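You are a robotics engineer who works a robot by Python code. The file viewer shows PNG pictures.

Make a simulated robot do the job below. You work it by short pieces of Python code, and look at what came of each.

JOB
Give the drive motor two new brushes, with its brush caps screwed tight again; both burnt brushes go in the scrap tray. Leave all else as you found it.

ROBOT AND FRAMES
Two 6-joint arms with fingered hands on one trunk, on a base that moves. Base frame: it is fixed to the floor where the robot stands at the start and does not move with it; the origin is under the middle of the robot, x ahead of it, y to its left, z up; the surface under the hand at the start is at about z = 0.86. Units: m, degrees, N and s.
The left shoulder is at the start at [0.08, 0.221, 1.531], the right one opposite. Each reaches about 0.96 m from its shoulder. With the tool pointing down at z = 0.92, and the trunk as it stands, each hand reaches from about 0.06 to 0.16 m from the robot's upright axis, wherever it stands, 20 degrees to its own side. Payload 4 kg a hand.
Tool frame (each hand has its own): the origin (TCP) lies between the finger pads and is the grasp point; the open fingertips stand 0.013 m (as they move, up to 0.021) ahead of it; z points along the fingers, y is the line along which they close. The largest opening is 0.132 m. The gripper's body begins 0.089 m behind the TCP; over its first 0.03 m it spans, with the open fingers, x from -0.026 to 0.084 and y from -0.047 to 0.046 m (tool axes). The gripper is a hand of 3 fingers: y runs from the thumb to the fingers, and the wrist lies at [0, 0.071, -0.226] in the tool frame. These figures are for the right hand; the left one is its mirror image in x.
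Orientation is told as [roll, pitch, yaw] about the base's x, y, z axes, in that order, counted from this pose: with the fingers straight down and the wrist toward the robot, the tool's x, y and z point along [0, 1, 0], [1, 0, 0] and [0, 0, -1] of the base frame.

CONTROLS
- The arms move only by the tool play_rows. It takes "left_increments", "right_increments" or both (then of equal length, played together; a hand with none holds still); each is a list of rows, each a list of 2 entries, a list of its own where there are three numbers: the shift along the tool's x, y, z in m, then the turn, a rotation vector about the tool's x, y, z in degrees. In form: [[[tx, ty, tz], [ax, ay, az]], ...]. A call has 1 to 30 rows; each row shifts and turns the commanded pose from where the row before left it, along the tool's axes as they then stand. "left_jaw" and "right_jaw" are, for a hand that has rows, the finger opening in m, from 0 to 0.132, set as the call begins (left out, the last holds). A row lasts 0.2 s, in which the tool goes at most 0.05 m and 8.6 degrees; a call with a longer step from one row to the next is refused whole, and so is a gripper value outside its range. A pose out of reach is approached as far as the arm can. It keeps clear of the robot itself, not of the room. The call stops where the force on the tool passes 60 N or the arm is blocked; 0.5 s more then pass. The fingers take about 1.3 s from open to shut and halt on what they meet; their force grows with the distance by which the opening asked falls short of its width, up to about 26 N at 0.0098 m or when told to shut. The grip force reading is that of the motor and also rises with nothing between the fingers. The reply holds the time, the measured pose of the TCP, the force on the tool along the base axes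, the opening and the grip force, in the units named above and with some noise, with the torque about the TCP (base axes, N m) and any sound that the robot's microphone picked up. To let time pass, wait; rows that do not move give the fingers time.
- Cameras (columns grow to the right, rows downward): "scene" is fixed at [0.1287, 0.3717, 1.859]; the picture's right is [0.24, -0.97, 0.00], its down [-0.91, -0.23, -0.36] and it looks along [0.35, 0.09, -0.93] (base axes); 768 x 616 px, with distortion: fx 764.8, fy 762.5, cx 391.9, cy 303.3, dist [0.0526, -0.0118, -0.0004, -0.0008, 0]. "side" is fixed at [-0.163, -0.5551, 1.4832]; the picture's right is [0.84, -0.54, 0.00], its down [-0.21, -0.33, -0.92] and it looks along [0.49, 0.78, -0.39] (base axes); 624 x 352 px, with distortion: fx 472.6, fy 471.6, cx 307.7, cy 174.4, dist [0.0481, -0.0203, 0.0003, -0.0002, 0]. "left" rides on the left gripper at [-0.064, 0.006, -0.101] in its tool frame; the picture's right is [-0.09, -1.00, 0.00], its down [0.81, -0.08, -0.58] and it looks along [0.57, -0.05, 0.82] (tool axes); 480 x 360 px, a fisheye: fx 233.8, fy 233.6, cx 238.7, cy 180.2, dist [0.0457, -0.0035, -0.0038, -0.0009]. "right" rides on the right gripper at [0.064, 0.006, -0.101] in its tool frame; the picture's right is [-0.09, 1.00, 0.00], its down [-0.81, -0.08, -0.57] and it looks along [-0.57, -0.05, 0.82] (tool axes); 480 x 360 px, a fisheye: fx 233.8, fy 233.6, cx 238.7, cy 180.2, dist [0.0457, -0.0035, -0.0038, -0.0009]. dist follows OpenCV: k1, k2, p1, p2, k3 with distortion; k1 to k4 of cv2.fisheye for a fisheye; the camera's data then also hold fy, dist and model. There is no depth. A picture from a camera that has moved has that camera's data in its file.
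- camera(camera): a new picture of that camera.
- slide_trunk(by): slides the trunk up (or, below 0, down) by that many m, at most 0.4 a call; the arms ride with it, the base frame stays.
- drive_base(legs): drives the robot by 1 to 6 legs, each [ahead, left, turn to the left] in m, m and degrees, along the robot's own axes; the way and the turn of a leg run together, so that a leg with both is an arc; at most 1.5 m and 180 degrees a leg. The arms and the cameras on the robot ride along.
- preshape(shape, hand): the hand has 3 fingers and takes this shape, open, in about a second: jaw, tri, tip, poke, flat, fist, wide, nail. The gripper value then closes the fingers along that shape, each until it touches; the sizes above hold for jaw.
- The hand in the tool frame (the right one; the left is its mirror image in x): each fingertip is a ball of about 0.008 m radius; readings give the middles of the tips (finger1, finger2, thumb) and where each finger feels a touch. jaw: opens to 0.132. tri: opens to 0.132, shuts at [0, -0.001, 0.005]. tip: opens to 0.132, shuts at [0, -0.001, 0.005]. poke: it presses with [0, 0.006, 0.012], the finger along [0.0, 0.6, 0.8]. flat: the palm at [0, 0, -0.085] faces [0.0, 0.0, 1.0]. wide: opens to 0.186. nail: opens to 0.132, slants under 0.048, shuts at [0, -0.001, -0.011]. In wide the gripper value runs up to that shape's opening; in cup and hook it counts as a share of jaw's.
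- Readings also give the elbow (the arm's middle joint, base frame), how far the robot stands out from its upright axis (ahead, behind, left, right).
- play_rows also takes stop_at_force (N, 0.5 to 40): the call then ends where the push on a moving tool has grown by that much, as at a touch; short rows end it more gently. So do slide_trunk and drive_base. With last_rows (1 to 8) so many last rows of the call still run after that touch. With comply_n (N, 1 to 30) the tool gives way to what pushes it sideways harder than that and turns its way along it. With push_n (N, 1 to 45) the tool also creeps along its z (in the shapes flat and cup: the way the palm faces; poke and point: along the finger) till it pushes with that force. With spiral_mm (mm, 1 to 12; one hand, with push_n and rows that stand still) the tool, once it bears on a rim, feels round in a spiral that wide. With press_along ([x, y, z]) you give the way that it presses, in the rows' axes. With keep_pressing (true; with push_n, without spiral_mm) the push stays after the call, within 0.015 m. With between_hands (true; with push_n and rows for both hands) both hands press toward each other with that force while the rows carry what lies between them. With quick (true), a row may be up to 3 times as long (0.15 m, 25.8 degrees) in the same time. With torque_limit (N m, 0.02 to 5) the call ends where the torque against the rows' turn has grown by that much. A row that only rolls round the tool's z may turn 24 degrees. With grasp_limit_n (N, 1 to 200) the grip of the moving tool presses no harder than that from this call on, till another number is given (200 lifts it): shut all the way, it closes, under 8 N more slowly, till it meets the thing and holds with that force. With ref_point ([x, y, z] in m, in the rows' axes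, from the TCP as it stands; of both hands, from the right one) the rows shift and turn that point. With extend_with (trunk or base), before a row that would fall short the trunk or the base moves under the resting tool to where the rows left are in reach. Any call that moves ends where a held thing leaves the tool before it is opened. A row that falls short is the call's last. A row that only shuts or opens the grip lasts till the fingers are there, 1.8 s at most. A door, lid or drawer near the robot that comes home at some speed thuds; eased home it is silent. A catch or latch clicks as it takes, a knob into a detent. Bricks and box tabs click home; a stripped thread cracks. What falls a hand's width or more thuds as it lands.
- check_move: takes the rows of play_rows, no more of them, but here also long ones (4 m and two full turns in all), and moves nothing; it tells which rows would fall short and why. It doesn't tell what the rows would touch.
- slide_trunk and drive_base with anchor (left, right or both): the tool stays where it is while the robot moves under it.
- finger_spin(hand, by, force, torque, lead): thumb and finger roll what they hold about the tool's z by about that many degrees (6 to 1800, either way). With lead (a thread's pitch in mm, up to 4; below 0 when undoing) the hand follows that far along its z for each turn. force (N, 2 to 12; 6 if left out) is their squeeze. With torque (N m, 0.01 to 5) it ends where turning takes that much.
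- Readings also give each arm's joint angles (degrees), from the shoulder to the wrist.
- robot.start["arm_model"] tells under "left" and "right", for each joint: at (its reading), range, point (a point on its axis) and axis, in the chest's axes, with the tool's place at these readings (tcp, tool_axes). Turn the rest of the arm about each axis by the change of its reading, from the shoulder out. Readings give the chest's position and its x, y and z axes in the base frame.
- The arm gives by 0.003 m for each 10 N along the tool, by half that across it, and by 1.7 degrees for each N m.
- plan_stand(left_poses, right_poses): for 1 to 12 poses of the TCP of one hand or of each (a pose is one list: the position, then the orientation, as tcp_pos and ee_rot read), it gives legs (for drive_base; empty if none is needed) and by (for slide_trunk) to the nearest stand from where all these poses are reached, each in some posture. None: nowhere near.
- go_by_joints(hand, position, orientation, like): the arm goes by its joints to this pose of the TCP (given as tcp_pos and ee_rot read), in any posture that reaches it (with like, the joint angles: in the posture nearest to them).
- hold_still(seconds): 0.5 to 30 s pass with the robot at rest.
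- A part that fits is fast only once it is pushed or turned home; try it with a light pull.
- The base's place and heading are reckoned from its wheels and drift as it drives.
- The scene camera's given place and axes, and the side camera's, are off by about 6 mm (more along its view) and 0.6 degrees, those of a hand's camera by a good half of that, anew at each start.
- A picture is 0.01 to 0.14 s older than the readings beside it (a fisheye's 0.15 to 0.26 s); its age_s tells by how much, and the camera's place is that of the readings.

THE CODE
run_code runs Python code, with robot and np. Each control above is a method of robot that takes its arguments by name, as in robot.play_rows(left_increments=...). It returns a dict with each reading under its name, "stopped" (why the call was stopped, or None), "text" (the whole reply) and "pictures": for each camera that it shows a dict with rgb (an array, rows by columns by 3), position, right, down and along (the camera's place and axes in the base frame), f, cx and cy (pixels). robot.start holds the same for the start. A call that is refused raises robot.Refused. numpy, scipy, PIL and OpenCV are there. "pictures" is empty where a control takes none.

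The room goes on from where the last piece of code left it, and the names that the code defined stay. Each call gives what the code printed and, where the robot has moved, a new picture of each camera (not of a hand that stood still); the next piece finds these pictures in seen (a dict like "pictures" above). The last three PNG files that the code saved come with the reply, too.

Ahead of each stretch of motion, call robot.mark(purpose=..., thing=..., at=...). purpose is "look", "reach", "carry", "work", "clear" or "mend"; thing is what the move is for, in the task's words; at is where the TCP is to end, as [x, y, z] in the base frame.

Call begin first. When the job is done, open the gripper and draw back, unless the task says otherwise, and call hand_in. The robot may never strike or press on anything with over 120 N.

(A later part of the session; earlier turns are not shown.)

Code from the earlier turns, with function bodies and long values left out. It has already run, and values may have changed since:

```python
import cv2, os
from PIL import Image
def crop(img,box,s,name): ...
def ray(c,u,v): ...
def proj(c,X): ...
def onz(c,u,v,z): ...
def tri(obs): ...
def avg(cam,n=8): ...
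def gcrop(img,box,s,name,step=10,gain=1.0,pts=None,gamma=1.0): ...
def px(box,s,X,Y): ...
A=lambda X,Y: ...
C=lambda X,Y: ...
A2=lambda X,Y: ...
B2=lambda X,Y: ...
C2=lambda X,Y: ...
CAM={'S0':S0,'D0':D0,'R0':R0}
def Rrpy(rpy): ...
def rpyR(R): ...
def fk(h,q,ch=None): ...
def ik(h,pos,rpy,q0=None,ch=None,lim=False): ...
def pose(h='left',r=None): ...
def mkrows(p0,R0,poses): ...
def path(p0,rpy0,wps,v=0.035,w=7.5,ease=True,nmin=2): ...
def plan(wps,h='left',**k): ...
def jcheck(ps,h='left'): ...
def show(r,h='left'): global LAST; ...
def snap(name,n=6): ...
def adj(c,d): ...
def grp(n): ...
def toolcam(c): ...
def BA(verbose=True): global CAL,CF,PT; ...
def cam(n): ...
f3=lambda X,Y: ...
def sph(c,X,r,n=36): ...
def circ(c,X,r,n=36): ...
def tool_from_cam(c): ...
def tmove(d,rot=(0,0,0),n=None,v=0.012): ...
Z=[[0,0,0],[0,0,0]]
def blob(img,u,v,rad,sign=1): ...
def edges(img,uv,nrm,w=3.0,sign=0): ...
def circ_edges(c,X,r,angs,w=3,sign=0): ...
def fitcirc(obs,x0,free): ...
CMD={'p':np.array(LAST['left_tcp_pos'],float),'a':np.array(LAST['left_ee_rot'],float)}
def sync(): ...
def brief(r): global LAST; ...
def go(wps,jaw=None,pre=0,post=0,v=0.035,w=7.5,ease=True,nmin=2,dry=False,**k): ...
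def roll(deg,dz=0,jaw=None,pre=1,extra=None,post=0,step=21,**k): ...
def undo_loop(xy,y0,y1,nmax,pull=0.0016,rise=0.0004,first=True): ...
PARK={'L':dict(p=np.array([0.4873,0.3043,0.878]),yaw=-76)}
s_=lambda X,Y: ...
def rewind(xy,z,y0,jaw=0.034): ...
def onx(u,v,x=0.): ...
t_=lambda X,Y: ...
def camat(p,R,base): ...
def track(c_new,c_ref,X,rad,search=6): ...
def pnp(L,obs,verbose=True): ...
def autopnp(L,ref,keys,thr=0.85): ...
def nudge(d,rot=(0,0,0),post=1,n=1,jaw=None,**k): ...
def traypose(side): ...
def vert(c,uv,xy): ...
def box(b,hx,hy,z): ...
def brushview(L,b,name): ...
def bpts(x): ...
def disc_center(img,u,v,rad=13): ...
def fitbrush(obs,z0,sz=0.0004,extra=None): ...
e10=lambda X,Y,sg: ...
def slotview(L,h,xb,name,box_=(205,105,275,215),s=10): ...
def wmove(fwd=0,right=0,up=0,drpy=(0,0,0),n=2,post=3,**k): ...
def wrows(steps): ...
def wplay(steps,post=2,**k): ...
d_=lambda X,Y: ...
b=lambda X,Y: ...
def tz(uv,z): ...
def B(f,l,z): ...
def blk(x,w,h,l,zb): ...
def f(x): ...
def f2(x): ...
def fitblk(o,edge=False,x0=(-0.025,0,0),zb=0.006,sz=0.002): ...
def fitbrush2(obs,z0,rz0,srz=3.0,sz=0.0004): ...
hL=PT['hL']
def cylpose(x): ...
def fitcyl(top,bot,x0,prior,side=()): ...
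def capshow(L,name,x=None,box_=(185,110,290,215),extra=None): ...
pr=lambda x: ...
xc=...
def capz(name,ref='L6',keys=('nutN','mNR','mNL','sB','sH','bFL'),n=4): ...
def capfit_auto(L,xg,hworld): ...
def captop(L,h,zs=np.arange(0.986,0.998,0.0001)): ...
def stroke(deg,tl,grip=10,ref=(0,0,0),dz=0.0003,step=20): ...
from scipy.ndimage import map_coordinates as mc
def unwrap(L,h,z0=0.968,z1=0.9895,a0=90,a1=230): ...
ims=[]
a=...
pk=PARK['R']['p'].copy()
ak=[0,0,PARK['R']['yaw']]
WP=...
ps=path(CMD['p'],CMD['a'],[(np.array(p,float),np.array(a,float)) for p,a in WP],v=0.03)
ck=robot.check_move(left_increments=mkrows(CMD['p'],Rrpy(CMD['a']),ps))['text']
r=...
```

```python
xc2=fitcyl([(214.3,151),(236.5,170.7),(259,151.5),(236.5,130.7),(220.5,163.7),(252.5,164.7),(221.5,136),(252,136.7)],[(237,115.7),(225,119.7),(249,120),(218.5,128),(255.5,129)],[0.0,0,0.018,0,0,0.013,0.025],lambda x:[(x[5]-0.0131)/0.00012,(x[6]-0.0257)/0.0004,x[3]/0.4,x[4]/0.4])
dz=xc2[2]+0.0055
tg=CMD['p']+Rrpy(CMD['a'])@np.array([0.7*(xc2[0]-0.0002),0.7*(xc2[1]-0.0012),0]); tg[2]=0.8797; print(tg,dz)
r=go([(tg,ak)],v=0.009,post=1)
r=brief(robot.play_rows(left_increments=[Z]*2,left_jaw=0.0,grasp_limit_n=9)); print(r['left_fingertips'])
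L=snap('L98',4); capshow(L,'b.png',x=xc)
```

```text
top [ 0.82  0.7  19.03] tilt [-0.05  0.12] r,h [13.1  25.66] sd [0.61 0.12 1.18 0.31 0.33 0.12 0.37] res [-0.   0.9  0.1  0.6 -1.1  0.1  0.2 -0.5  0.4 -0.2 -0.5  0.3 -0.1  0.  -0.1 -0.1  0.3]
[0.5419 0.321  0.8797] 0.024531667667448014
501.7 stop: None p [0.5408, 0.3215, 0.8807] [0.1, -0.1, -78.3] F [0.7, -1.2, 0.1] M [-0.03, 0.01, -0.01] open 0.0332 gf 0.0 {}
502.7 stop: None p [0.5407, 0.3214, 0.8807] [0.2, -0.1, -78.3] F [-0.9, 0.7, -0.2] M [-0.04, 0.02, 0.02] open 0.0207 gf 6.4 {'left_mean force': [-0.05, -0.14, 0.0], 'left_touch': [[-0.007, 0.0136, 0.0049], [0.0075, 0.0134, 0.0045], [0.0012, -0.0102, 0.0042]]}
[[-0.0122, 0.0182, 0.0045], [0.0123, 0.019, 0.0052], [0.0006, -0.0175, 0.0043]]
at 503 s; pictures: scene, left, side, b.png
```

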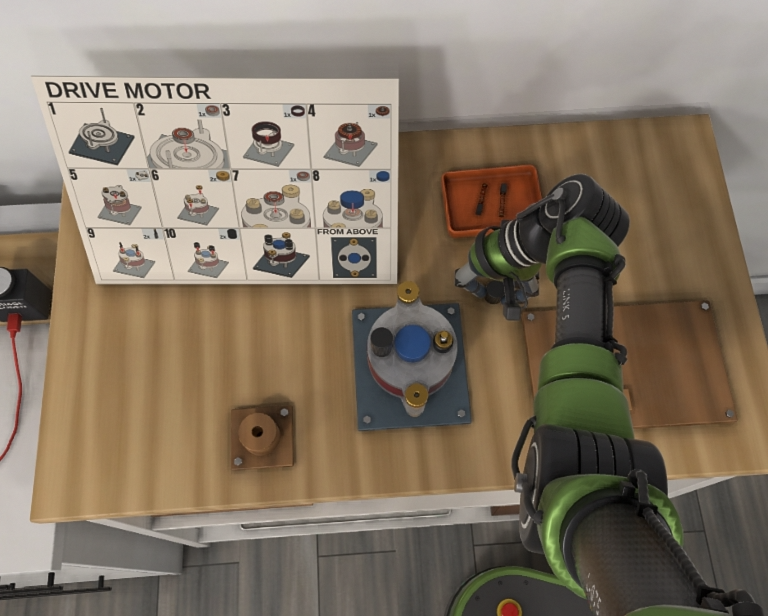

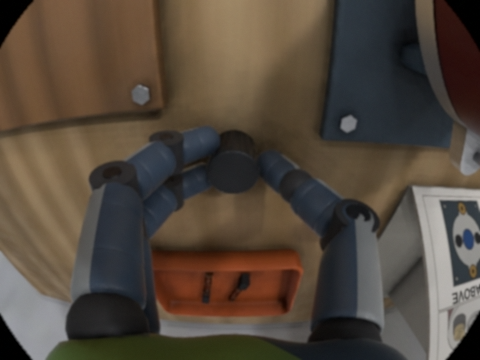

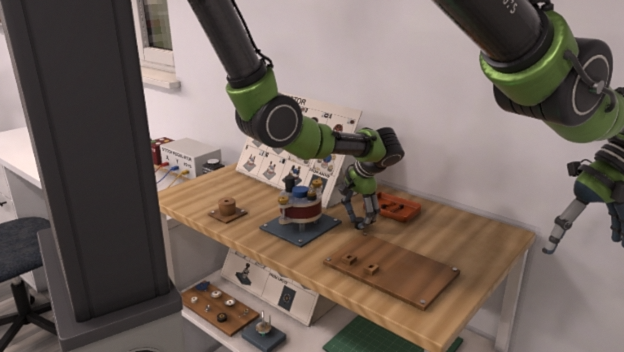

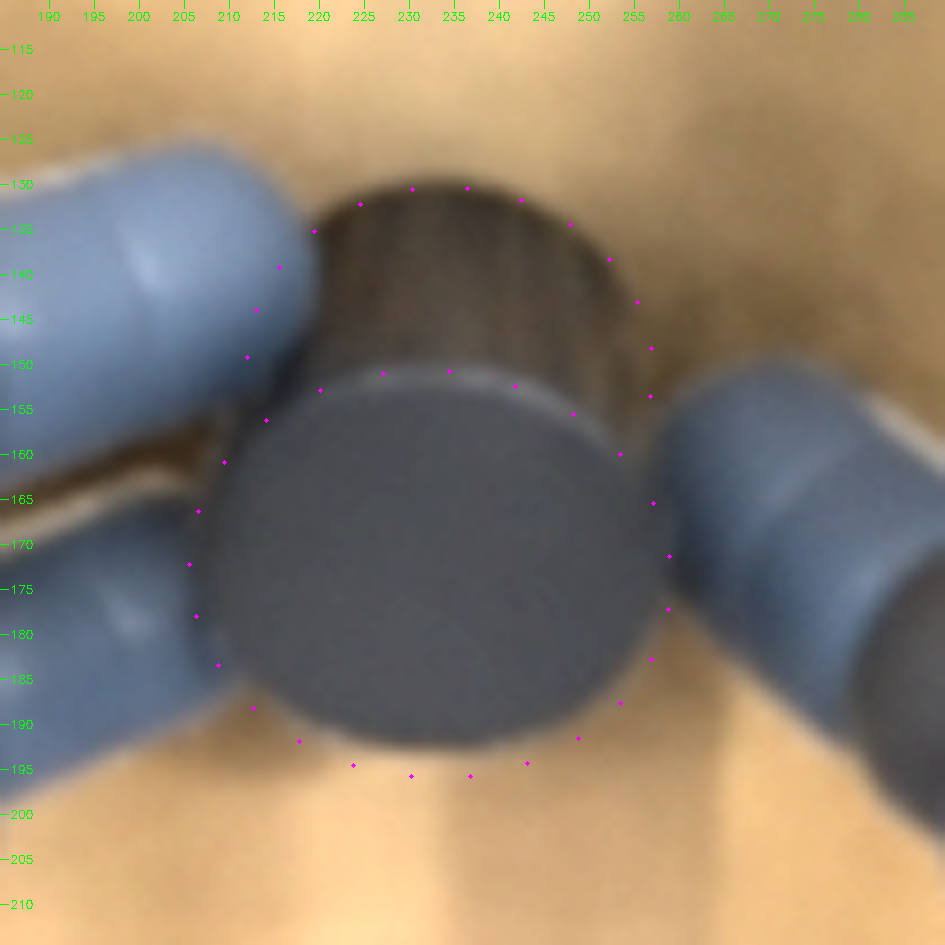

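```python
hR=PT['hR']; aR=[0,0,-61]
ov=np.r_[hR[:2],1.0]-Rrpy(aR)@np.array([0,0.002,0])+[0.0008,-0.0003,0]
WP=[(CMD['p']+[0,0,0.065],[0,0,-78]),([0.505,0.335,1.012],[0,0,-73]),([0.448,0.364,1.028],[0,0,-64]),([ov[0],ov[1],1.020],aR),(ov,aR)]
ps=path(CMD['p'],CMD['a'],[(np.array(p,float),np.array(a,float)) for p,a in WP],v=0.028); jcheck(ps)
ck=robot.check_move(left_increments=mkrows(CMD['p'],Rrpy(CMD['a']),ps))['text']; print(len(ps),ck)
KR=['nutN','mNR','mNL','bNL','sB','bFL']
if 'every row is in reach' in ck:
    robot.mark(purpose='carry',thing='brush cap',at=[float(ov[0]),float(ov[1]),0.991])
    r=go(WP,v=0.028,post=4)
    L=snap('L99',6)
    p,R=autopnp(L,'L22',KR,thr=0.7); c=L['cam']
    capshow(L,'b.png',x=xc); gcrop(L['rgb'],(195,110,280,205),11,'a.png',gain=3.0,step=5)
    print('neck top in tool',R.T@(hR-p))
```

```text
[0.5419 0.321  0.8889] [  0.   0. -78.] [  4.2  18.6   0.   57.1 -39.8 -84.  -74.8] 0.0
[0.5419 0.321  0.9082] [  0.   0. -78.] [  4.2  17.3   0.   62.3 -39.6 -87.  -77.4] 0.0
[0.5419 0.321  0.9329] [  0.   0. -78.] [  4.2  16.2   0.   68.2 -39.6 -90.7 -80.4] 0.0
[0.5404 0.3216 0.9568] [  0.   0. -78.] [  4.3  15.2   0.   73.6 -39.7 -94.2 -83.1] 0.0
[0.5303 0.3252 0.9823] [  0.   0. -76.] [  4.8  13.5   0.   80.2 -40.  -98.4 -85.7] 0.0
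[0.515  0.331  1.0036] [  0.   0. -74.] [   5.8   11.5    0.    86.4  -40.4 -102.4  -87.6] 0.0
[0.4986 0.3379 1.0155] [  0.   0. -72.] [   6.9    9.6    0.    90.9  -40.8 -105.1  -88.4] 0.0
[0.4772 0.3488 1.0235] [  0.   0. -69.] [   8.9    7.3    0.    95.1  -41.2 -107.6  -88.5] 0.0
[0.4538 0.3611 1.0278] [  0.   0. -65.] [  11.2    4.9    0.    98.8  -41.4 -109.4  -88.4] 0.0
[0.429  0.3733 1.0234] [  0.   0. -61.] [  13.8    2.2    0.   101.3  -41.3 -109.8  -87.6] 0.0
[0.4258 0.3748 1.0107] [  0.   0. -61.] [  14.2    1.7    0.    99.8  -40.9 -108.2  -86.1] 0.0
[0.4258 0.3748 1.    ] [  0.   0. -61.] [  14.2    1.6    0.    98.1  -40.5 -106.9  -84.9] 0.0
12 every row is in reach
left fingertips at the last pose, as now bent (base frame): [[0.423, 0.354, 0.996], [0.445, 0.365, 0.996], [0.417, 0.391, 0.997]]
506.0 stop: None p [0.4251, 0.3741, 1.0009] [0.2, -0.1, -61.2] F [0.0, -0.4, -1.0] M [0.02, 0.0, 0.03] open 0.0194 gf 9.2 {'left_mean force': [-0.11, -0.1, -0.19], 'left_touch': [[-0.007, 0.0127, 0.0051], [0.0077, 0.0145, 0.0046], [0.0003, -0.0097, 0.0036]]}
pnp [0.4259 0.3743 1.0015] [  0.24  -0.11 -61.06] read [0.4251 0.3741 1.0009] res {'nutN': [0.0, -0.0], 'mNR': [-0.1, 0.1], 'sB': [0.1, -0.1]}
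neck top in tool [-0.0006  0.0008  0.0288]
at 506 s; pictures: scene, left, side, b.png, a.png
```

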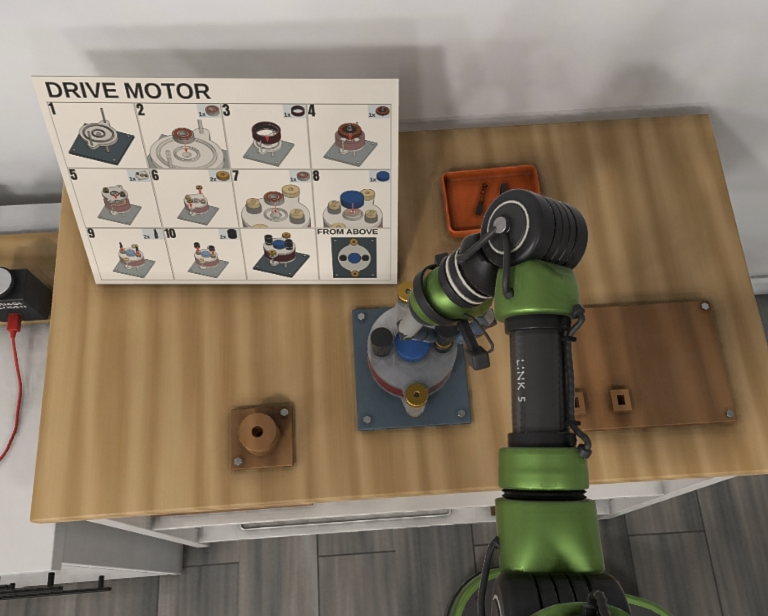

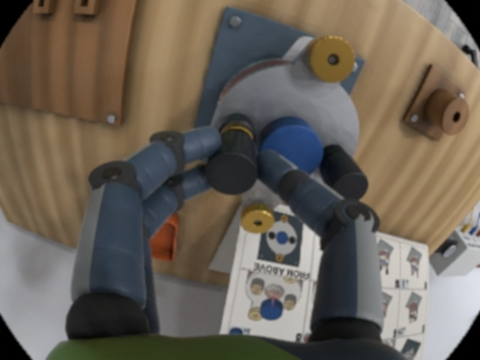

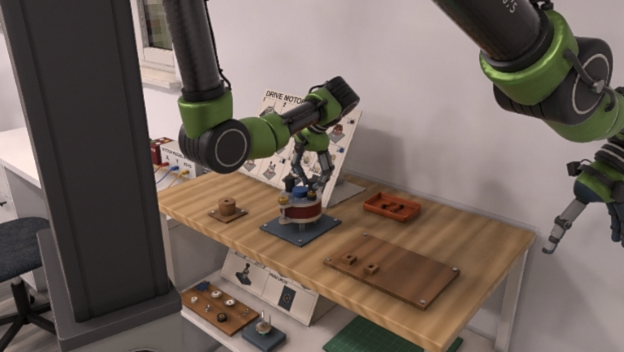

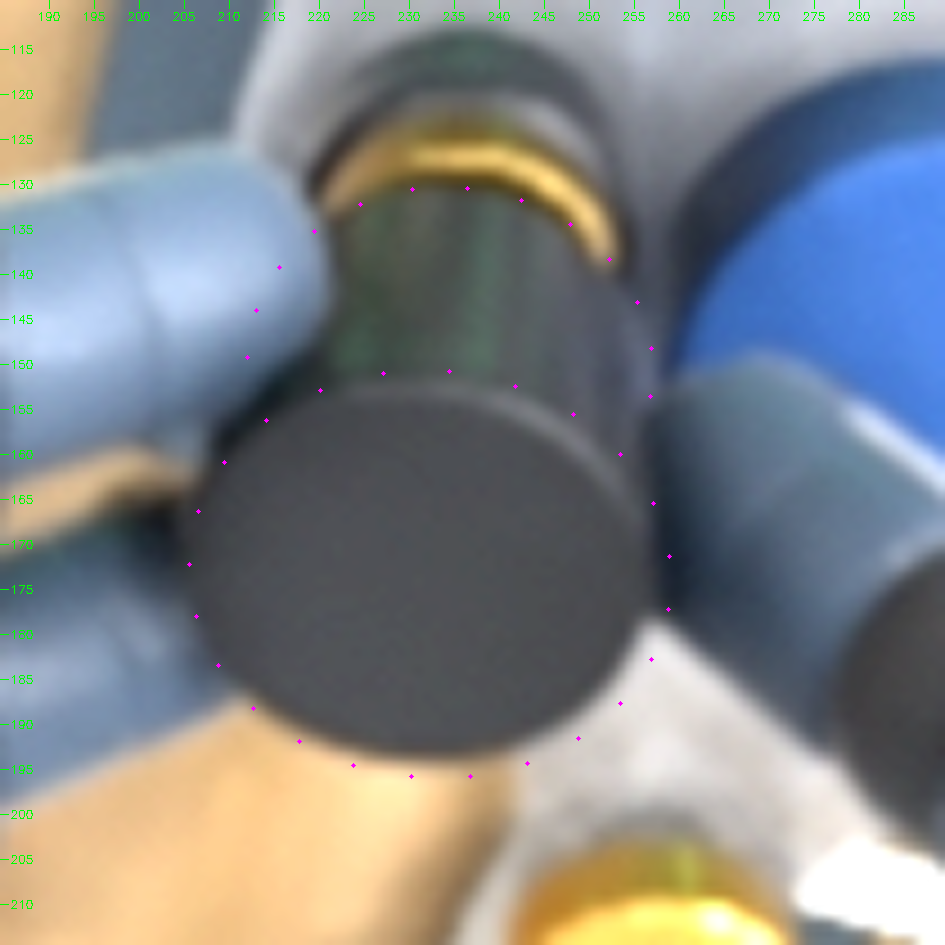

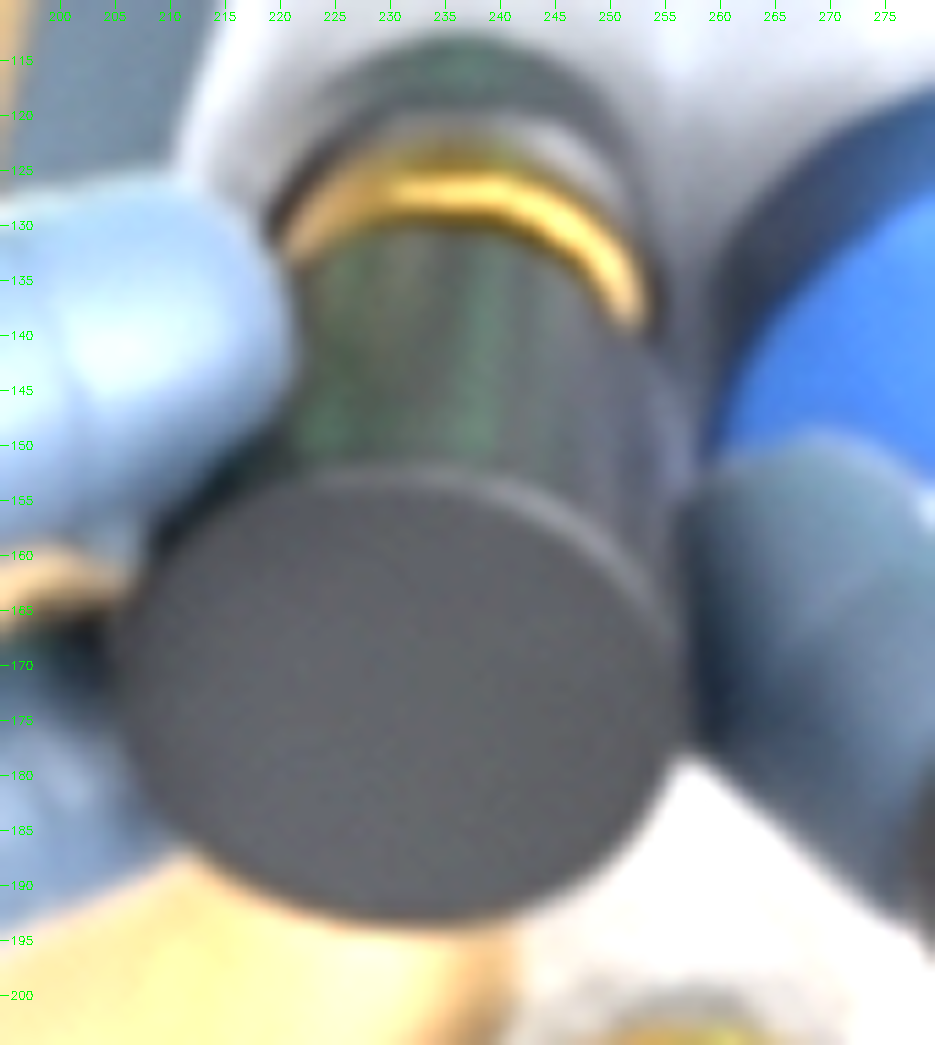

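```python
xc2=fitcyl([(204.5,171),(231,194.3),(257.3,173),(231,151.5),(212,188),(250,187.7),(213,157.3),(248.5,158)],[(233,130),(241,131),(248,135),(224,132)],[0.0,0.002,-0.005,0,0,0.013,0.0255],lambda x:np.r_[pr(x),(x[0]-0.0004)/0.0005],side=[(256.8,153),(208.5,158)])
c_,Rc,r_,h_=cylpose(xc2); foot=c_+Rc[:,2]*h_; nk=R.T@(hR-p); print('cap foot in tool',foot,'neck',nk,'axis in world',R@Rc[:,2])
e=nk-foot; print(e)
r=brief(robot.play_rows(left_increments=[[[e[0]*0.6,e[1]*0.6,0.003],[0,0,0]],[[e[0]*0.4,e[1]*0.4,e[2]-0.003-0.002],[0,0,0]]]+[Z]*4)); CMD['p']=CMD['p']+Rrpy(CMD['a'])@(e-[0,0,0.002])
L=snap('L100',6)
p,R=autopnp(L,'L22',KR,thr=0.7); print('neck top in tool',R.T@(hR-p)); capshow(L,'b.png',x=xc2)
```

```text
top [ 0.85  3.44 -5.51] tilt [ 2.68 -0.53] r,h [13.   25.57] sd [0.39 0.13 0.61 0.62 0.56 0.09 0.37] res [ 0.7 -1.4  0.9 -0.2  1.3 -1.6 -1.2 -0.2 -0.2  0.2 -0.6 -0.4  1.2 -0.3 -0.9 -0.6  0.9 -0.3  0.9]
cap foot in tool [0.0006 0.0022 0.02  ] neck [-0.0006  0.0008  0.0288] axis in world [-0.0262  0.0368 -0.999 ]
[-0.0012 -0.0014  0.0088]
507.3 stop: None p [0.4229, 0.3764, 0.9952] [0.2, -0.1, -61.2] F [-0.2, 0.0, 1.3] M [-0.01, 0.03, 0.01] open 0.0194 gf 8.8 {'left_mean force': [-0.09, -0.07, 0.07], 'left_touch': [[-0.0075, 0.0132, 0.0049], [0.0086, 0.0141, 0.0057], [0.0013, -0.0095, 0.0044]]}
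pnp [0.4236 0.3757 0.9944] [  0.27  -0.11 -61.11] read [0.4229 0.3764 0.9952] res {'nutN': [0.0, -0.1], 'mNR': [-0.0, 0.1], 'sB': [0.0, -0.0]}
neck top in tool [0.0008 0.0032 0.0218]
at 507 s; pictures: scene, left, side, b.png
```

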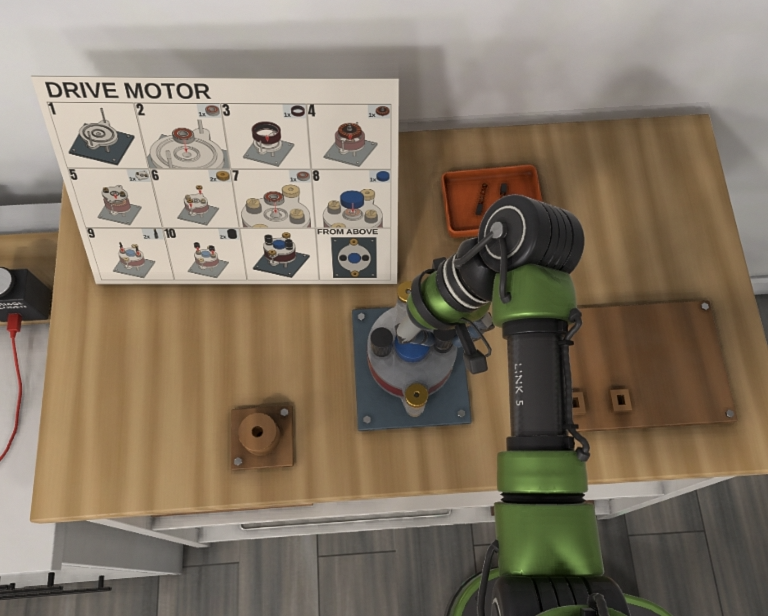

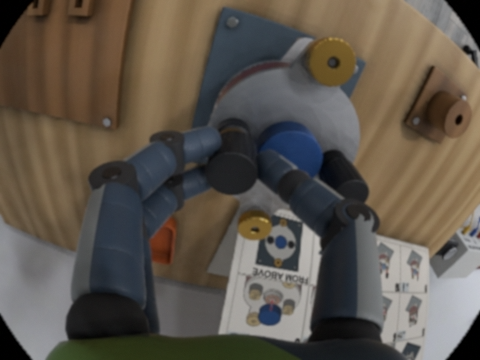

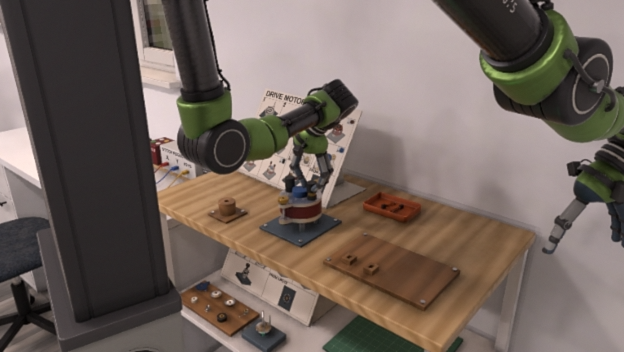

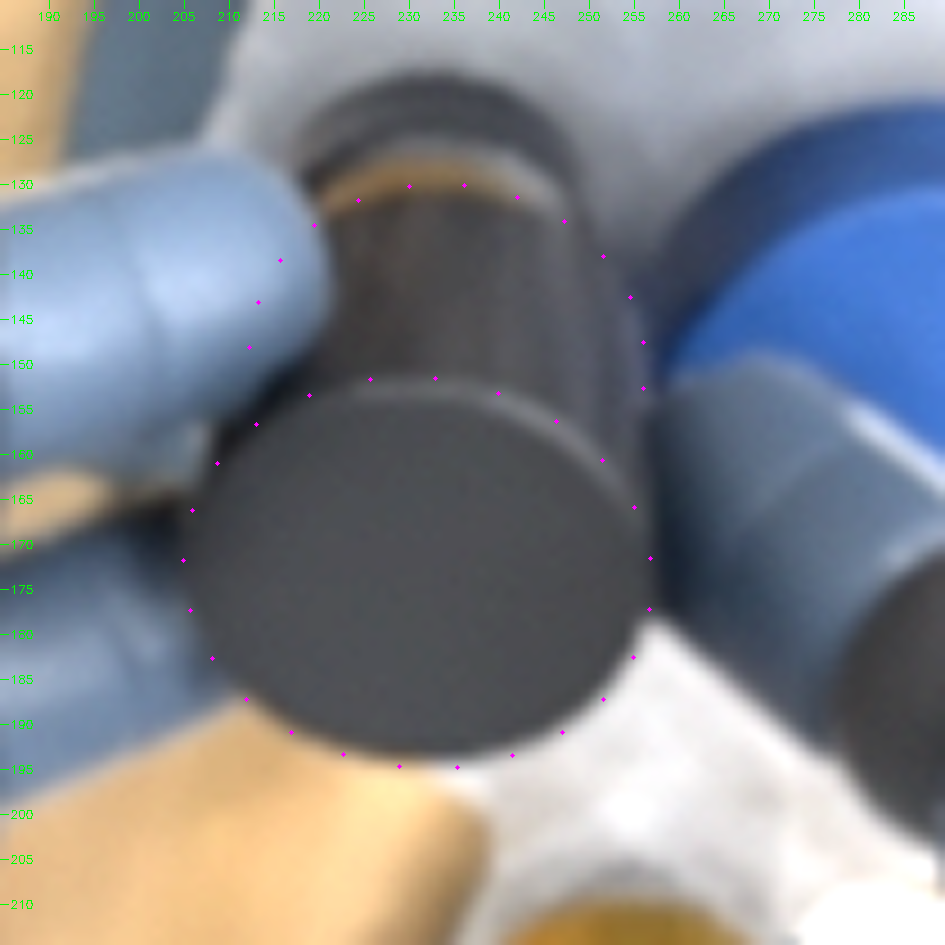

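```python
robot.mark(purpose='work',thing='brush cap',at=[0.4255,0.3742,0.987])
rows=[[[0.0001,0.0008,0.0008],[0,0,0]]]+[[[0,0,0.0015],[0,0,0]]]*4+[Z]
r=brief(robot.play_rows(left_increments=rows,stop_at_force=3))
if r['stopped']: sync()
else: CMD['p']=CMD['p']+Rrpy(CMD['a'])@np.array([0.0001,0.0008,0.0068])
L=snap('L101',6)
p,R=autopnp(L,'L22',KR,thr=0.7); print('neck top in tool',R.T@(hR-p),'top',captop(L,hR)); capshow(L,'b.png',x=xc2)
```

```text
508.9 stop: stopped in row 5 (left hand): the force on the tool changed by as much as was asked; the commanded pose now lies on the row's line, as far along as the tool got p [0.4245, 0.3748, 0.9921] [0.2, -0.1, -61.2] F [-1.1, -0.4, 1.7] M [0.03, 0.03, -0.04] open 0.0193 gf 9.0 {'left_touch': [[-0.0068, 0.0128, 0.0047], [0.0085, 0.014, 0.0043], [0.0006, -0.0097, 0.0041]], 'stopped in row 5 (left hand)': "the force on the tool changed by as much as was asked; the commanded pose now lies on the row's line, as far along as the tool got"}
pnp [0.4234 0.3745 0.9918] [  0.23  -0.14 -61.18] read [0.4245 0.3748 0.9921] res {'nutN': [0.0, -0.0], 'mNR': [-0.0, 0.1], 'sB': [-0.0, -0.0]}
neck top in tool [0.0017 0.0022 0.0192] top 0.9955
at 509 s; pictures: scene, side, b.png
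```

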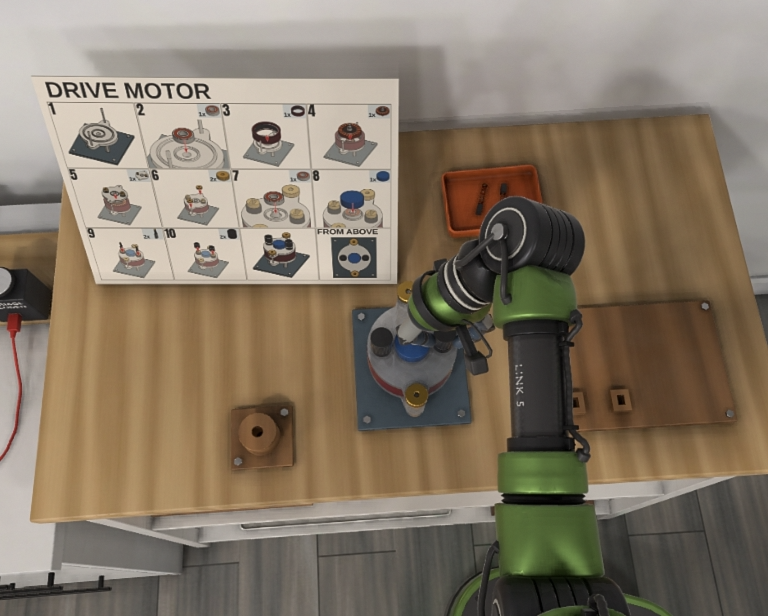

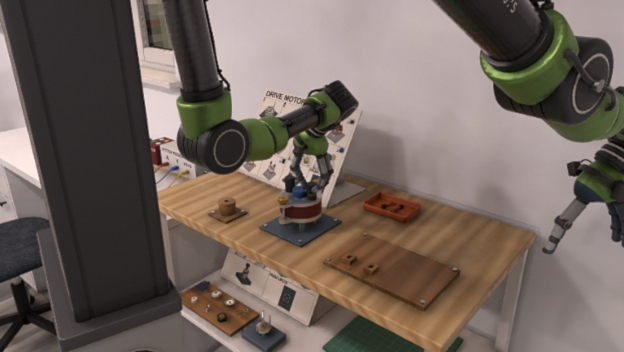

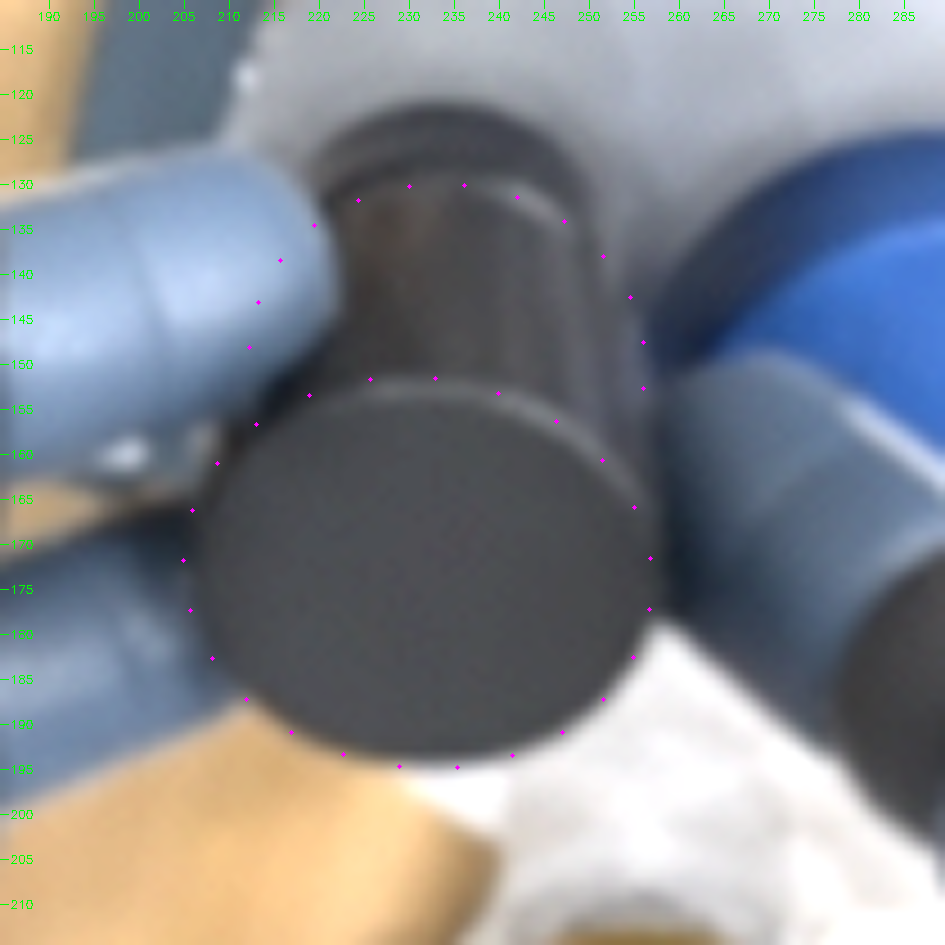

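```python
r=brief(robot.play_rows(left_increments=[Z]+[[[0,0,0],[0,0,20]]]*4,push_n=3,ref_point=[0.0006,0.0023,0],torque_limit=0.2)); sync()
TOT=80; AXR=np.array([0.4254,0.3746]); z=0.9905
def lookR(name='L102'):
    L=snap(name,2); p,R=autopnp(L,'L22',KR,thr=0.7); ax=R.T@(np.r_[hR[:2],p[2]]-p); print('top',captop(L,hR),'axis in tool',ax); return L,p,R,ax
if not r['stopped']:
  for i in range(2):
    rewind(AXR,z,-61); L,p,R,ax=lookR()
    r,dg=stroke(81,0.14,ref=(-0.0008,0.0013,0),grip=11,step=21); TOT+=dg; print('total',TOT)
    if r['stopped']: break
    z-=0.0003
L=snap('L103',3); capshow(L,'b.png',x=xc2)
```

```text
510.4 stop: None p [0.4246, 0.3756, 0.9901] [0.3, 0.2, -141.1] F [0.0, 0.1, 3.1] M [0.01, -0.02, 0.03] open 0.019 gf 8.8 {'left_touch': [[-0.0074, 0.0129, 0.005], [0.0078, 0.0128, 0.0037], [0.0015, -0.011, 0.0038]]}
513.0 stop: None p [0.4266, 0.373, 0.9903] [-0.1, 0.0, -61.0] F [-0.3, 0.4, -0.3] M [0.03, 0.02, 0.0] open 0.0344 gf 0.1 {}
pnp [0.4281 0.3732 0.9902] [  0.11   0.03 -62.5 ] read [0.4266 0.373  0.9903] res {'nutN': [0.0, -0.2], 'mNR': [0.0, 0.0], 'sB': [-0.2, 0.4]}
top 0.9955 axis in tool [-0.0018 -0.0011 -0.    ]
515.2 stop: None p [0.4276, 0.371, 0.9884] [-0.2, -0.1, -141.9] F [-1.8, -4.8, 0.0] M [-0.03, 0.05, 0.02] open 0.0199 gf 10.6 {'left_touch': [[-0.0086, 0.0114, 0.0055], [0.0076, 0.0083, 0.0054], [-0.0012, -0.0128, 0.0024]]}
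total 160.9
518.7 stop: None p [0.4265, 0.3756, 0.9896] [-0.1, 0.2, -61.0] F [-0.3, 0.3, 0.5] M [-0.01, 0.0, 0.03] open 0.0345 gf 0.1 {}
pnp [0.4282 0.3746 0.9901] [  0.27   0.15 -63.15] read [0.4265 0.3756 0.9896] res {'nutN': [0.1, -0.2], 'mNR': [-0.0, 0.1], 'sB': [-0.2, 0.5]}
top 0.9949 axis in tool [-0.0026  0.0001 -0.    ]
520.7 stop: None p [0.4289, 0.3721, 0.9886] [-0.3, -0.3, -142.1] F [-0.5, -5.1, 0.4] M [-0.04, 0.03, 0.08] open 0.018 gf 10.7 {'left_touch': [[-0.0094, 0.0139, 0.0057], [0.0078, 0.0093, 0.0055], [-0.0009, -0.0118, 0.003]]}
total 242.0
at 521 s; pictures: scene, left, side, b.png
```

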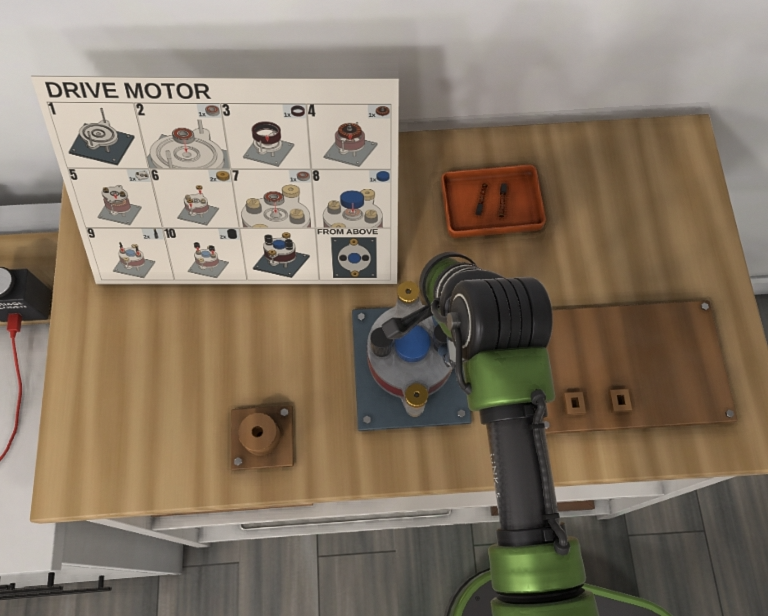

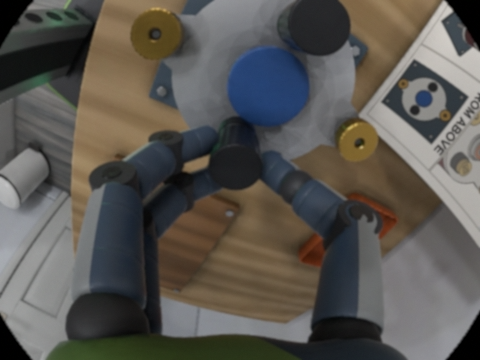

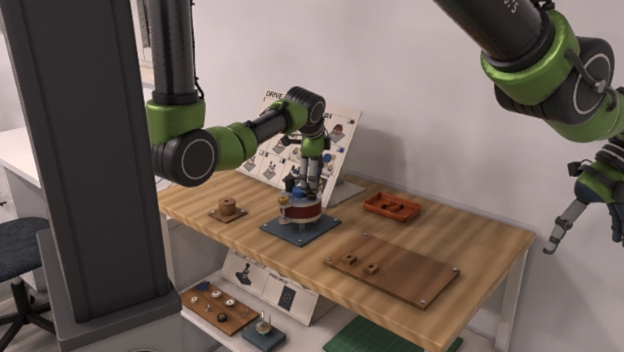

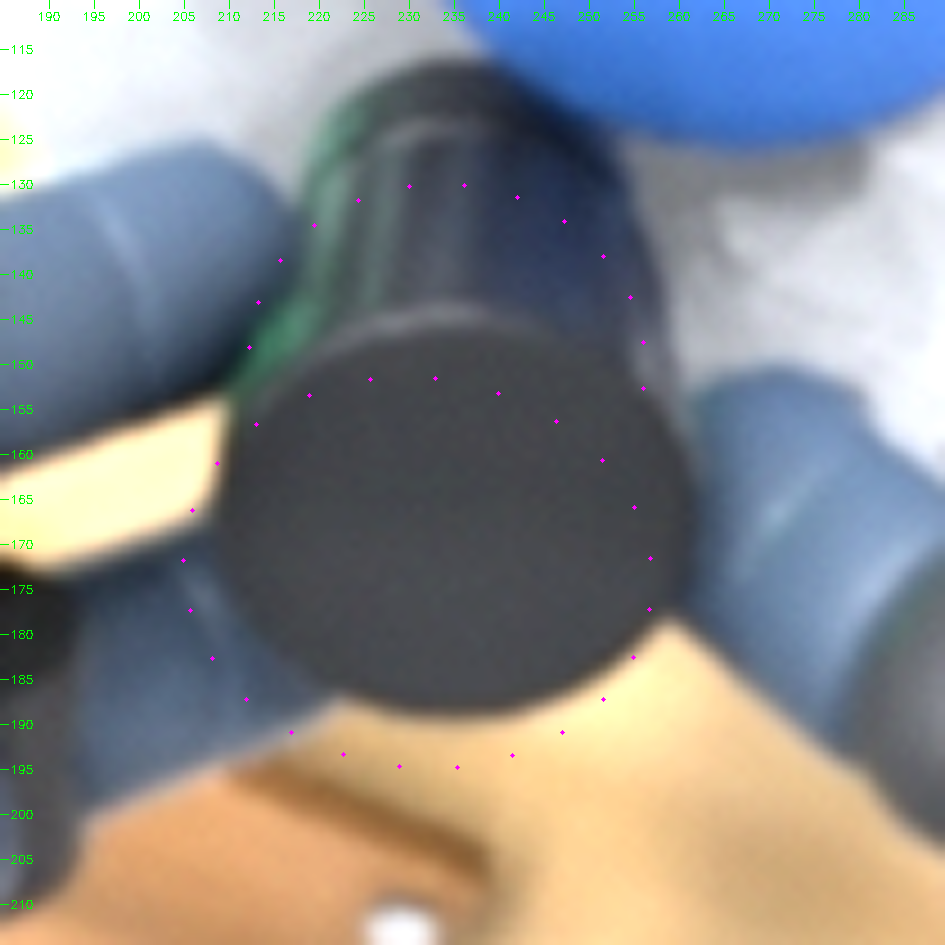

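```python
AXR=np.array([0.4228,0.3744]); z=0.9897
for i in range(7):
    rewind(AXR,z,-61); L,p,R,ax=lookR()
    AXR=AXR+0.5*(R@np.array([ax[0]+0.0002,ax[1]-0.0012,0]))[:2]
    r,dg=stroke(81,0.14,ref=(-0.0006,0.0013,0),grip=12,step=21); TOT+=dg; print('total',TOT)
    if r['stopped']: break
    z=max(z-0.0003,0.9885)
L=snap('L104',3); capshow(L,'b.png',x=xc2)
```

```text
523.7 stop: None p [0.4253, 0.3748, 0.9896] [-0.1, 0.2, -61.0] F [0.9, -0.3, -0.3] M [0.02, 0.01, -0.02] open 0.0332 gf 0.2 {}
pnp [0.4254 0.3744 0.9905] [  0.25   0.03 -63.02] read [0.4253 0.3748 0.9896] res {'nutN': [0.1, -0.2], 'mNR': [-0.1, 0.1], 'sB': [-0.3, 0.4]}
top 0.9954 axis in tool [ 0.      0.0012 -0.    ]
525.9 stop: None p [0.4271, 0.3745, 0.9889] [-0.4, 0.1, -142.0] F [0.3, -0.3, 2.3] M [-0.02, 0.0, 0.01] open 0.0177 gf 12.0 {'left_touch': [[-0.0098, 0.0129, 0.0057], [0.0076, 0.0131, 0.0051], [-0.0016, -0.0117, 0.0043]]}
total 323.0
528.5 stop: None p [0.426, 0.3756, 0.9899] [-0.1, 0.3, -61.0] F [0.5, 0.4, 0.3] M [0.0, 0.03, 0.02] open 0.033 gf 0.0 {}
pnp [0.4265 0.374  0.9891] [  0.18   0.08 -62.82] read [0.426  0.3756 0.9899] res {'nutN': [0.1, -0.2], 'mNR': [-0.0, 0.0], 'sB': [-0.3, 0.3]}
top 0.9949 axis in tool [-0.0007  0.0004 -0.    ]
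530.5 stop: None p [0.4273, 0.3724, 0.9872] [-0.4, -0.1, -142.0] F [1.1, -0.3, 1.2] M [-0.02, 0.0, 0.03] open 0.0185 gf 12.4 {'left_touch': [[-0.0085, 0.0133, 0.0047], [0.0077, 0.0113, 0.0048], [-0.001, -0.012, 0.0038]]}
total 404.0
533.1 stop: None p [0.4233, 0.3754, 0.9895] [-0.1, 0.2, -61.0] F [0.1, 1.1, -0.1] M [0.01, -0.01, 0.01] open 0.0339 gf 0.1 {}
pnp [0.4248 0.374  0.9888] [  0.15   0.07 -63.26] read [0.4233 0.3754 0.9895] res {'nutN': [0.1, -0.2], 'mNR': [-0.0, 0.0], 'sB': [-0.3, 0.3]}
top 0.9942 axis in tool [0.0007 0.0011 0.    ]
535.1 stop: None p [0.4255, 0.3728, 0.989] [-0.5, 0.0, -142.0] F [1.1, 1.6, -0.3] M [-0.02, 0.02, 0.02] open 0.0184 gf 12.5 {'left_touch': [[-0.0082, 0.0116, 0.0045], [0.0083, 0.0121, 0.0048], [-0.0005, -0.0125, 0.0041]]}
total 485.0
537.7 stop: None p [0.4241, 0.3755, 0.9884] [-0.2, 0.2, -61.1] F [0.2, 0.2, -1.0] M [0.0, 0.0, 0.02] open 0.0336 gf 0.2 {}
pnp [0.4243 0.3764 0.9817] [ -0.39   0.89 -62.73] read [0.4241 0.3755 0.9884] res {'nutN': [0.1, 0.0], 'mNR': [-5.3, -0.2], 'sB': [-0.0, 0.8], 'bFL': [3.3, -0.3]}
top 0.9875 axis in tool [ 0.0001  0.0034 -0.0001]
539.7 stop: None p [0.4275, 0.3738, 0.9876] [-0.5, 0.0, -142.1] F [1.9, -0.4, -0.2] M [-0.04, -0.02, 0.01] open 0.0204 gf 12.1 {'left_touch': [[-0.0083, 0.0115, 0.0052], [0.0063, 0.0112, 0.0038], [-0.0006, -0.0104, 0.0047]]}
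total 566.0
542.2 stop: None p [0.4257, 0.3738, 0.9891] [0.1, 0.1, -61.0] F [-0.6, -0.1, -0.1] M [0.01, 0.0, 0.0] open 0.034 gf 0.1 {}
pnp [0.4259 0.3731 0.9887] [  0.24   0.1  -64.07] read [0.4257 0.3738 0.9891] res {'nutN': [0.0, -0.1], 'mNR': [0.0, -0.0], 'sB': [-0.2, 0.3]}
top 0.9933 axis in tool [ 0.0002 -0.0002  0.    ]
544.7 stop: None p [0.4274, 0.3741, 0.9875] [-0.2, -0.2, -142.0] F [-1.9, -0.6, -0.9] M [-0.02, 0.06, 0.04] open 0.0187 gf 11.9 {'left_touch': [[-0.0077, 0.0118, 0.005], [0.0078, 0.0118, 0.0057], [-0.0015, -0.0125, 0.0042]]}
total 647.0
547.5 stop: None p [0.4259, 0.3759, 0.9884] [-0.3, 0.1, -61.1] F [0.5, 0.7, -0.1] M [0.01, 0.04, 0.03] open 0.0353 gf 0.0 {}
pnp [0.4255 0.3747 0.9878] [ -0.18   0.23 -61.11] read [0.4259 0.3759 0.9884] res {'nutN': [-0.0, -0.1], 'mNR': [0.0, 0.1], 'sB': [0.0, 0.1]}
top 0.9924 axis in tool [-0.0003  0.0014 -0.    ]
549.7 stop: None p [0.4284, 0.373, 0.9865] [-0.5, -0.1, -142.0] F [0.2, -0.8, -0.6] M [-0.02, 0.0, 0.01] open 0.0198 gf 11.8 {'left_touch': [[-0.0079, 0.0132, 0.006], [0.0079, 0.0117, 0.0038], [-0.001, -0.0119, 0.0035]]}
total 727.9
552.3 stop: None p [0.4261, 0.3743, 0.9872] [0.0, 0.2, -60.9] F [0.0, -0.1, 0.4] M [0.04, 0.03, 0.02] open 0.0351 gf 0.0 {}
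pnp [0.4256 0.3744 0.9881] [  0.26   0.07 -63.06] read [0.4261 0.3743 0.9872] res {'nutN': [0.1, -0.2], 'mNR': [-0.0, 0.1], 'sB': [-0.3, 0.3]}
top 0.9931 axis in tool [-0.0001  0.0012 -0.    ]
554.5 stop: None p [0.4265, 0.3714, 0.9869] [-0.4, 0.1, -142.1] F [0.7, 0.2, -0.3] M [0.0, -0.01, 0.06] open 0.0198 gf 8.1 {'left_touch': [[-0.0086, 0.0115, 0.0061], [0.0081, 0.0112, 0.0052], [-0.0005, -0.0116, 0.0031]]}
total 809.0999999999999
at 555 s; pictures: scene, side, b.png
```

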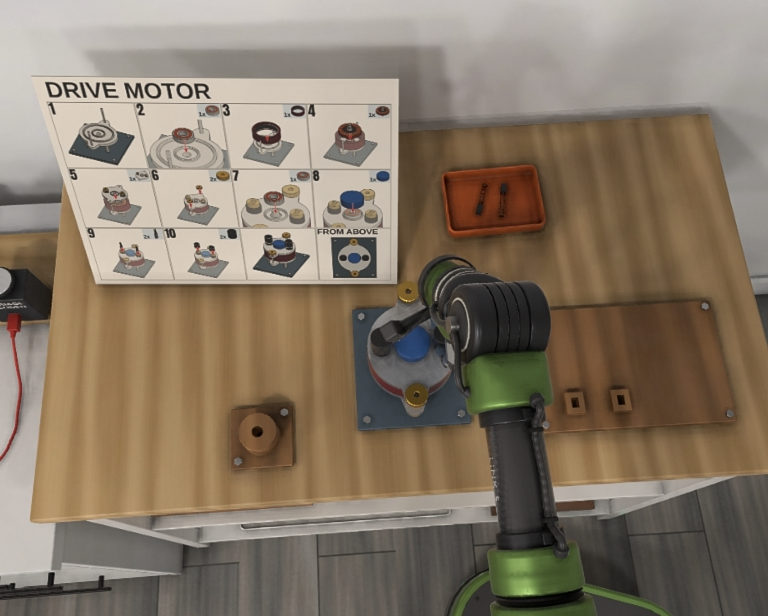

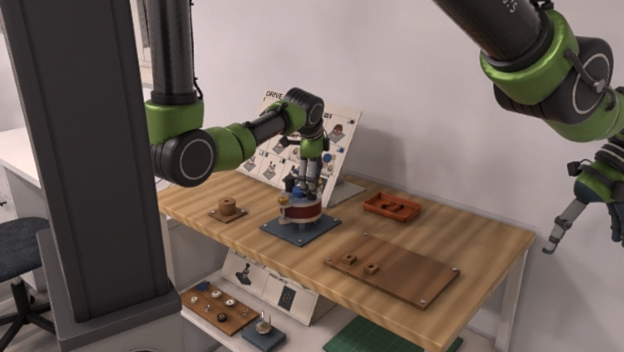

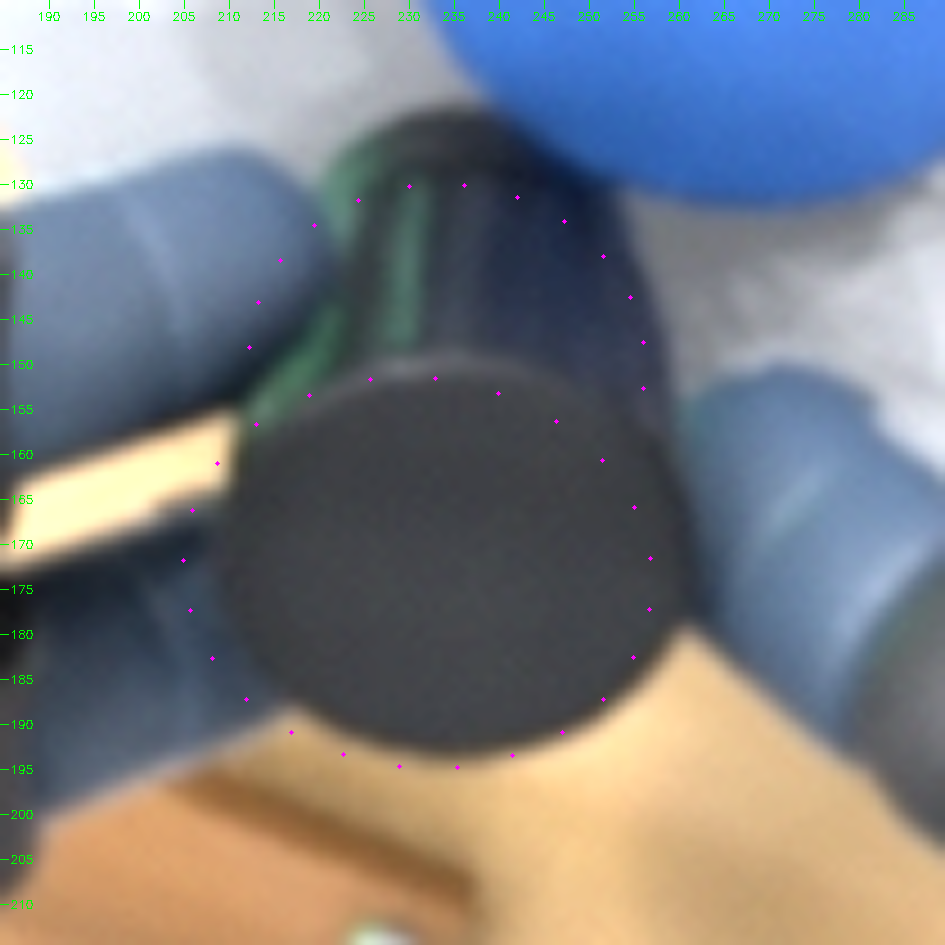

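```python
rewind(AXR,z,-61); L,p,R,ax=lookR()
r,dg=stroke(81,0.14,ref=(-0.0006,0.0013,0),grip=13,step=21); TOT+=dg; print('total',TOT)
L=snap('L105',8)
if not r['stopped']:
    rewind(AXR,z,-66); L,p,R,ax=lookR()
    r,dg=stroke(76,0.18,ref=(-0.0006,0.0013,0),grip=18,step=7,dz=0.0002); TOT+=dg; print('total',TOT)
print(r['left_fingertips'])
L=snap('L106',8); capshow(L,'b.png',x=xc2)
```

```text
557.1 stop: None p [0.4251, 0.3747, 0.9874] [0.0, 0.3, -60.9] F [0.1, -0.4, -0.5] M [-0.01, -0.01, 0.02] open 0.0351 gf 0.0 {}
pnp [0.4265 0.3746 0.9875] [  0.29   0.16 -62.48] read [0.4251 0.3747 0.9874] res {'nutN': [0.1, -0.2], 'mNR': [-0.0, 0.1], 'sB': [-0.3, 0.3]}
top 0.9926 axis in tool [-0.001   0.0009 -0.    ]
559.3 stop: None p [0.4281, 0.3735, 0.9875] [-0.4, -0.2, -142.2] F [1.1, -2.4, 0.7] M [-0.04, 0.03, 0.02] open 0.02 gf 13.0 {'left_touch': [[-0.0085, 0.0134, 0.005], [0.0083, 0.0117, 0.005], [-0.001, -0.0102, 0.003]]}
total 890.3999999999999
562.1 stop: None p [0.4242, 0.3747, 0.9881] [-0.2, 0.2, -65.9] F [0.7, 0.0, 0.5] M [0.02, 0.0, 0.02] open 0.0323 gf 0.0 {}
pnp [0.4251 0.3773 0.9804] [ -0.52   1.12 -66.14] read [0.4242 0.3747 0.9881] res {'nutN': [0.1, 0.0], 'mNR': [-6.1, -0.1], 'sB': [0.1, 0.4], 'bFL': [2.0, -0.3]}
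top 0.986 axis in tool [-0.0008  0.004  -0.0001]
565.4 stop: None p [0.4284, 0.3742, 0.9867] [-0.3, 0.3, -142.0] F [3.7, 0.8, 0.4] M [0.01, 0.0, 0.09] open 0.0184 gf 17.9 {'left_touch': [[-0.0099, 0.0124, 0.0053], [0.0072, 0.0125, 0.0052], [-0.0002, -0.0116, 0.0042]]}
total 966.4999999999999
[[-0.0121, 0.0187, 0.0045], [0.0121, 0.0159, 0.0051], [0.0002, -0.0166, 0.0037]]
at 565 s; pictures: scene, side, b.png
```

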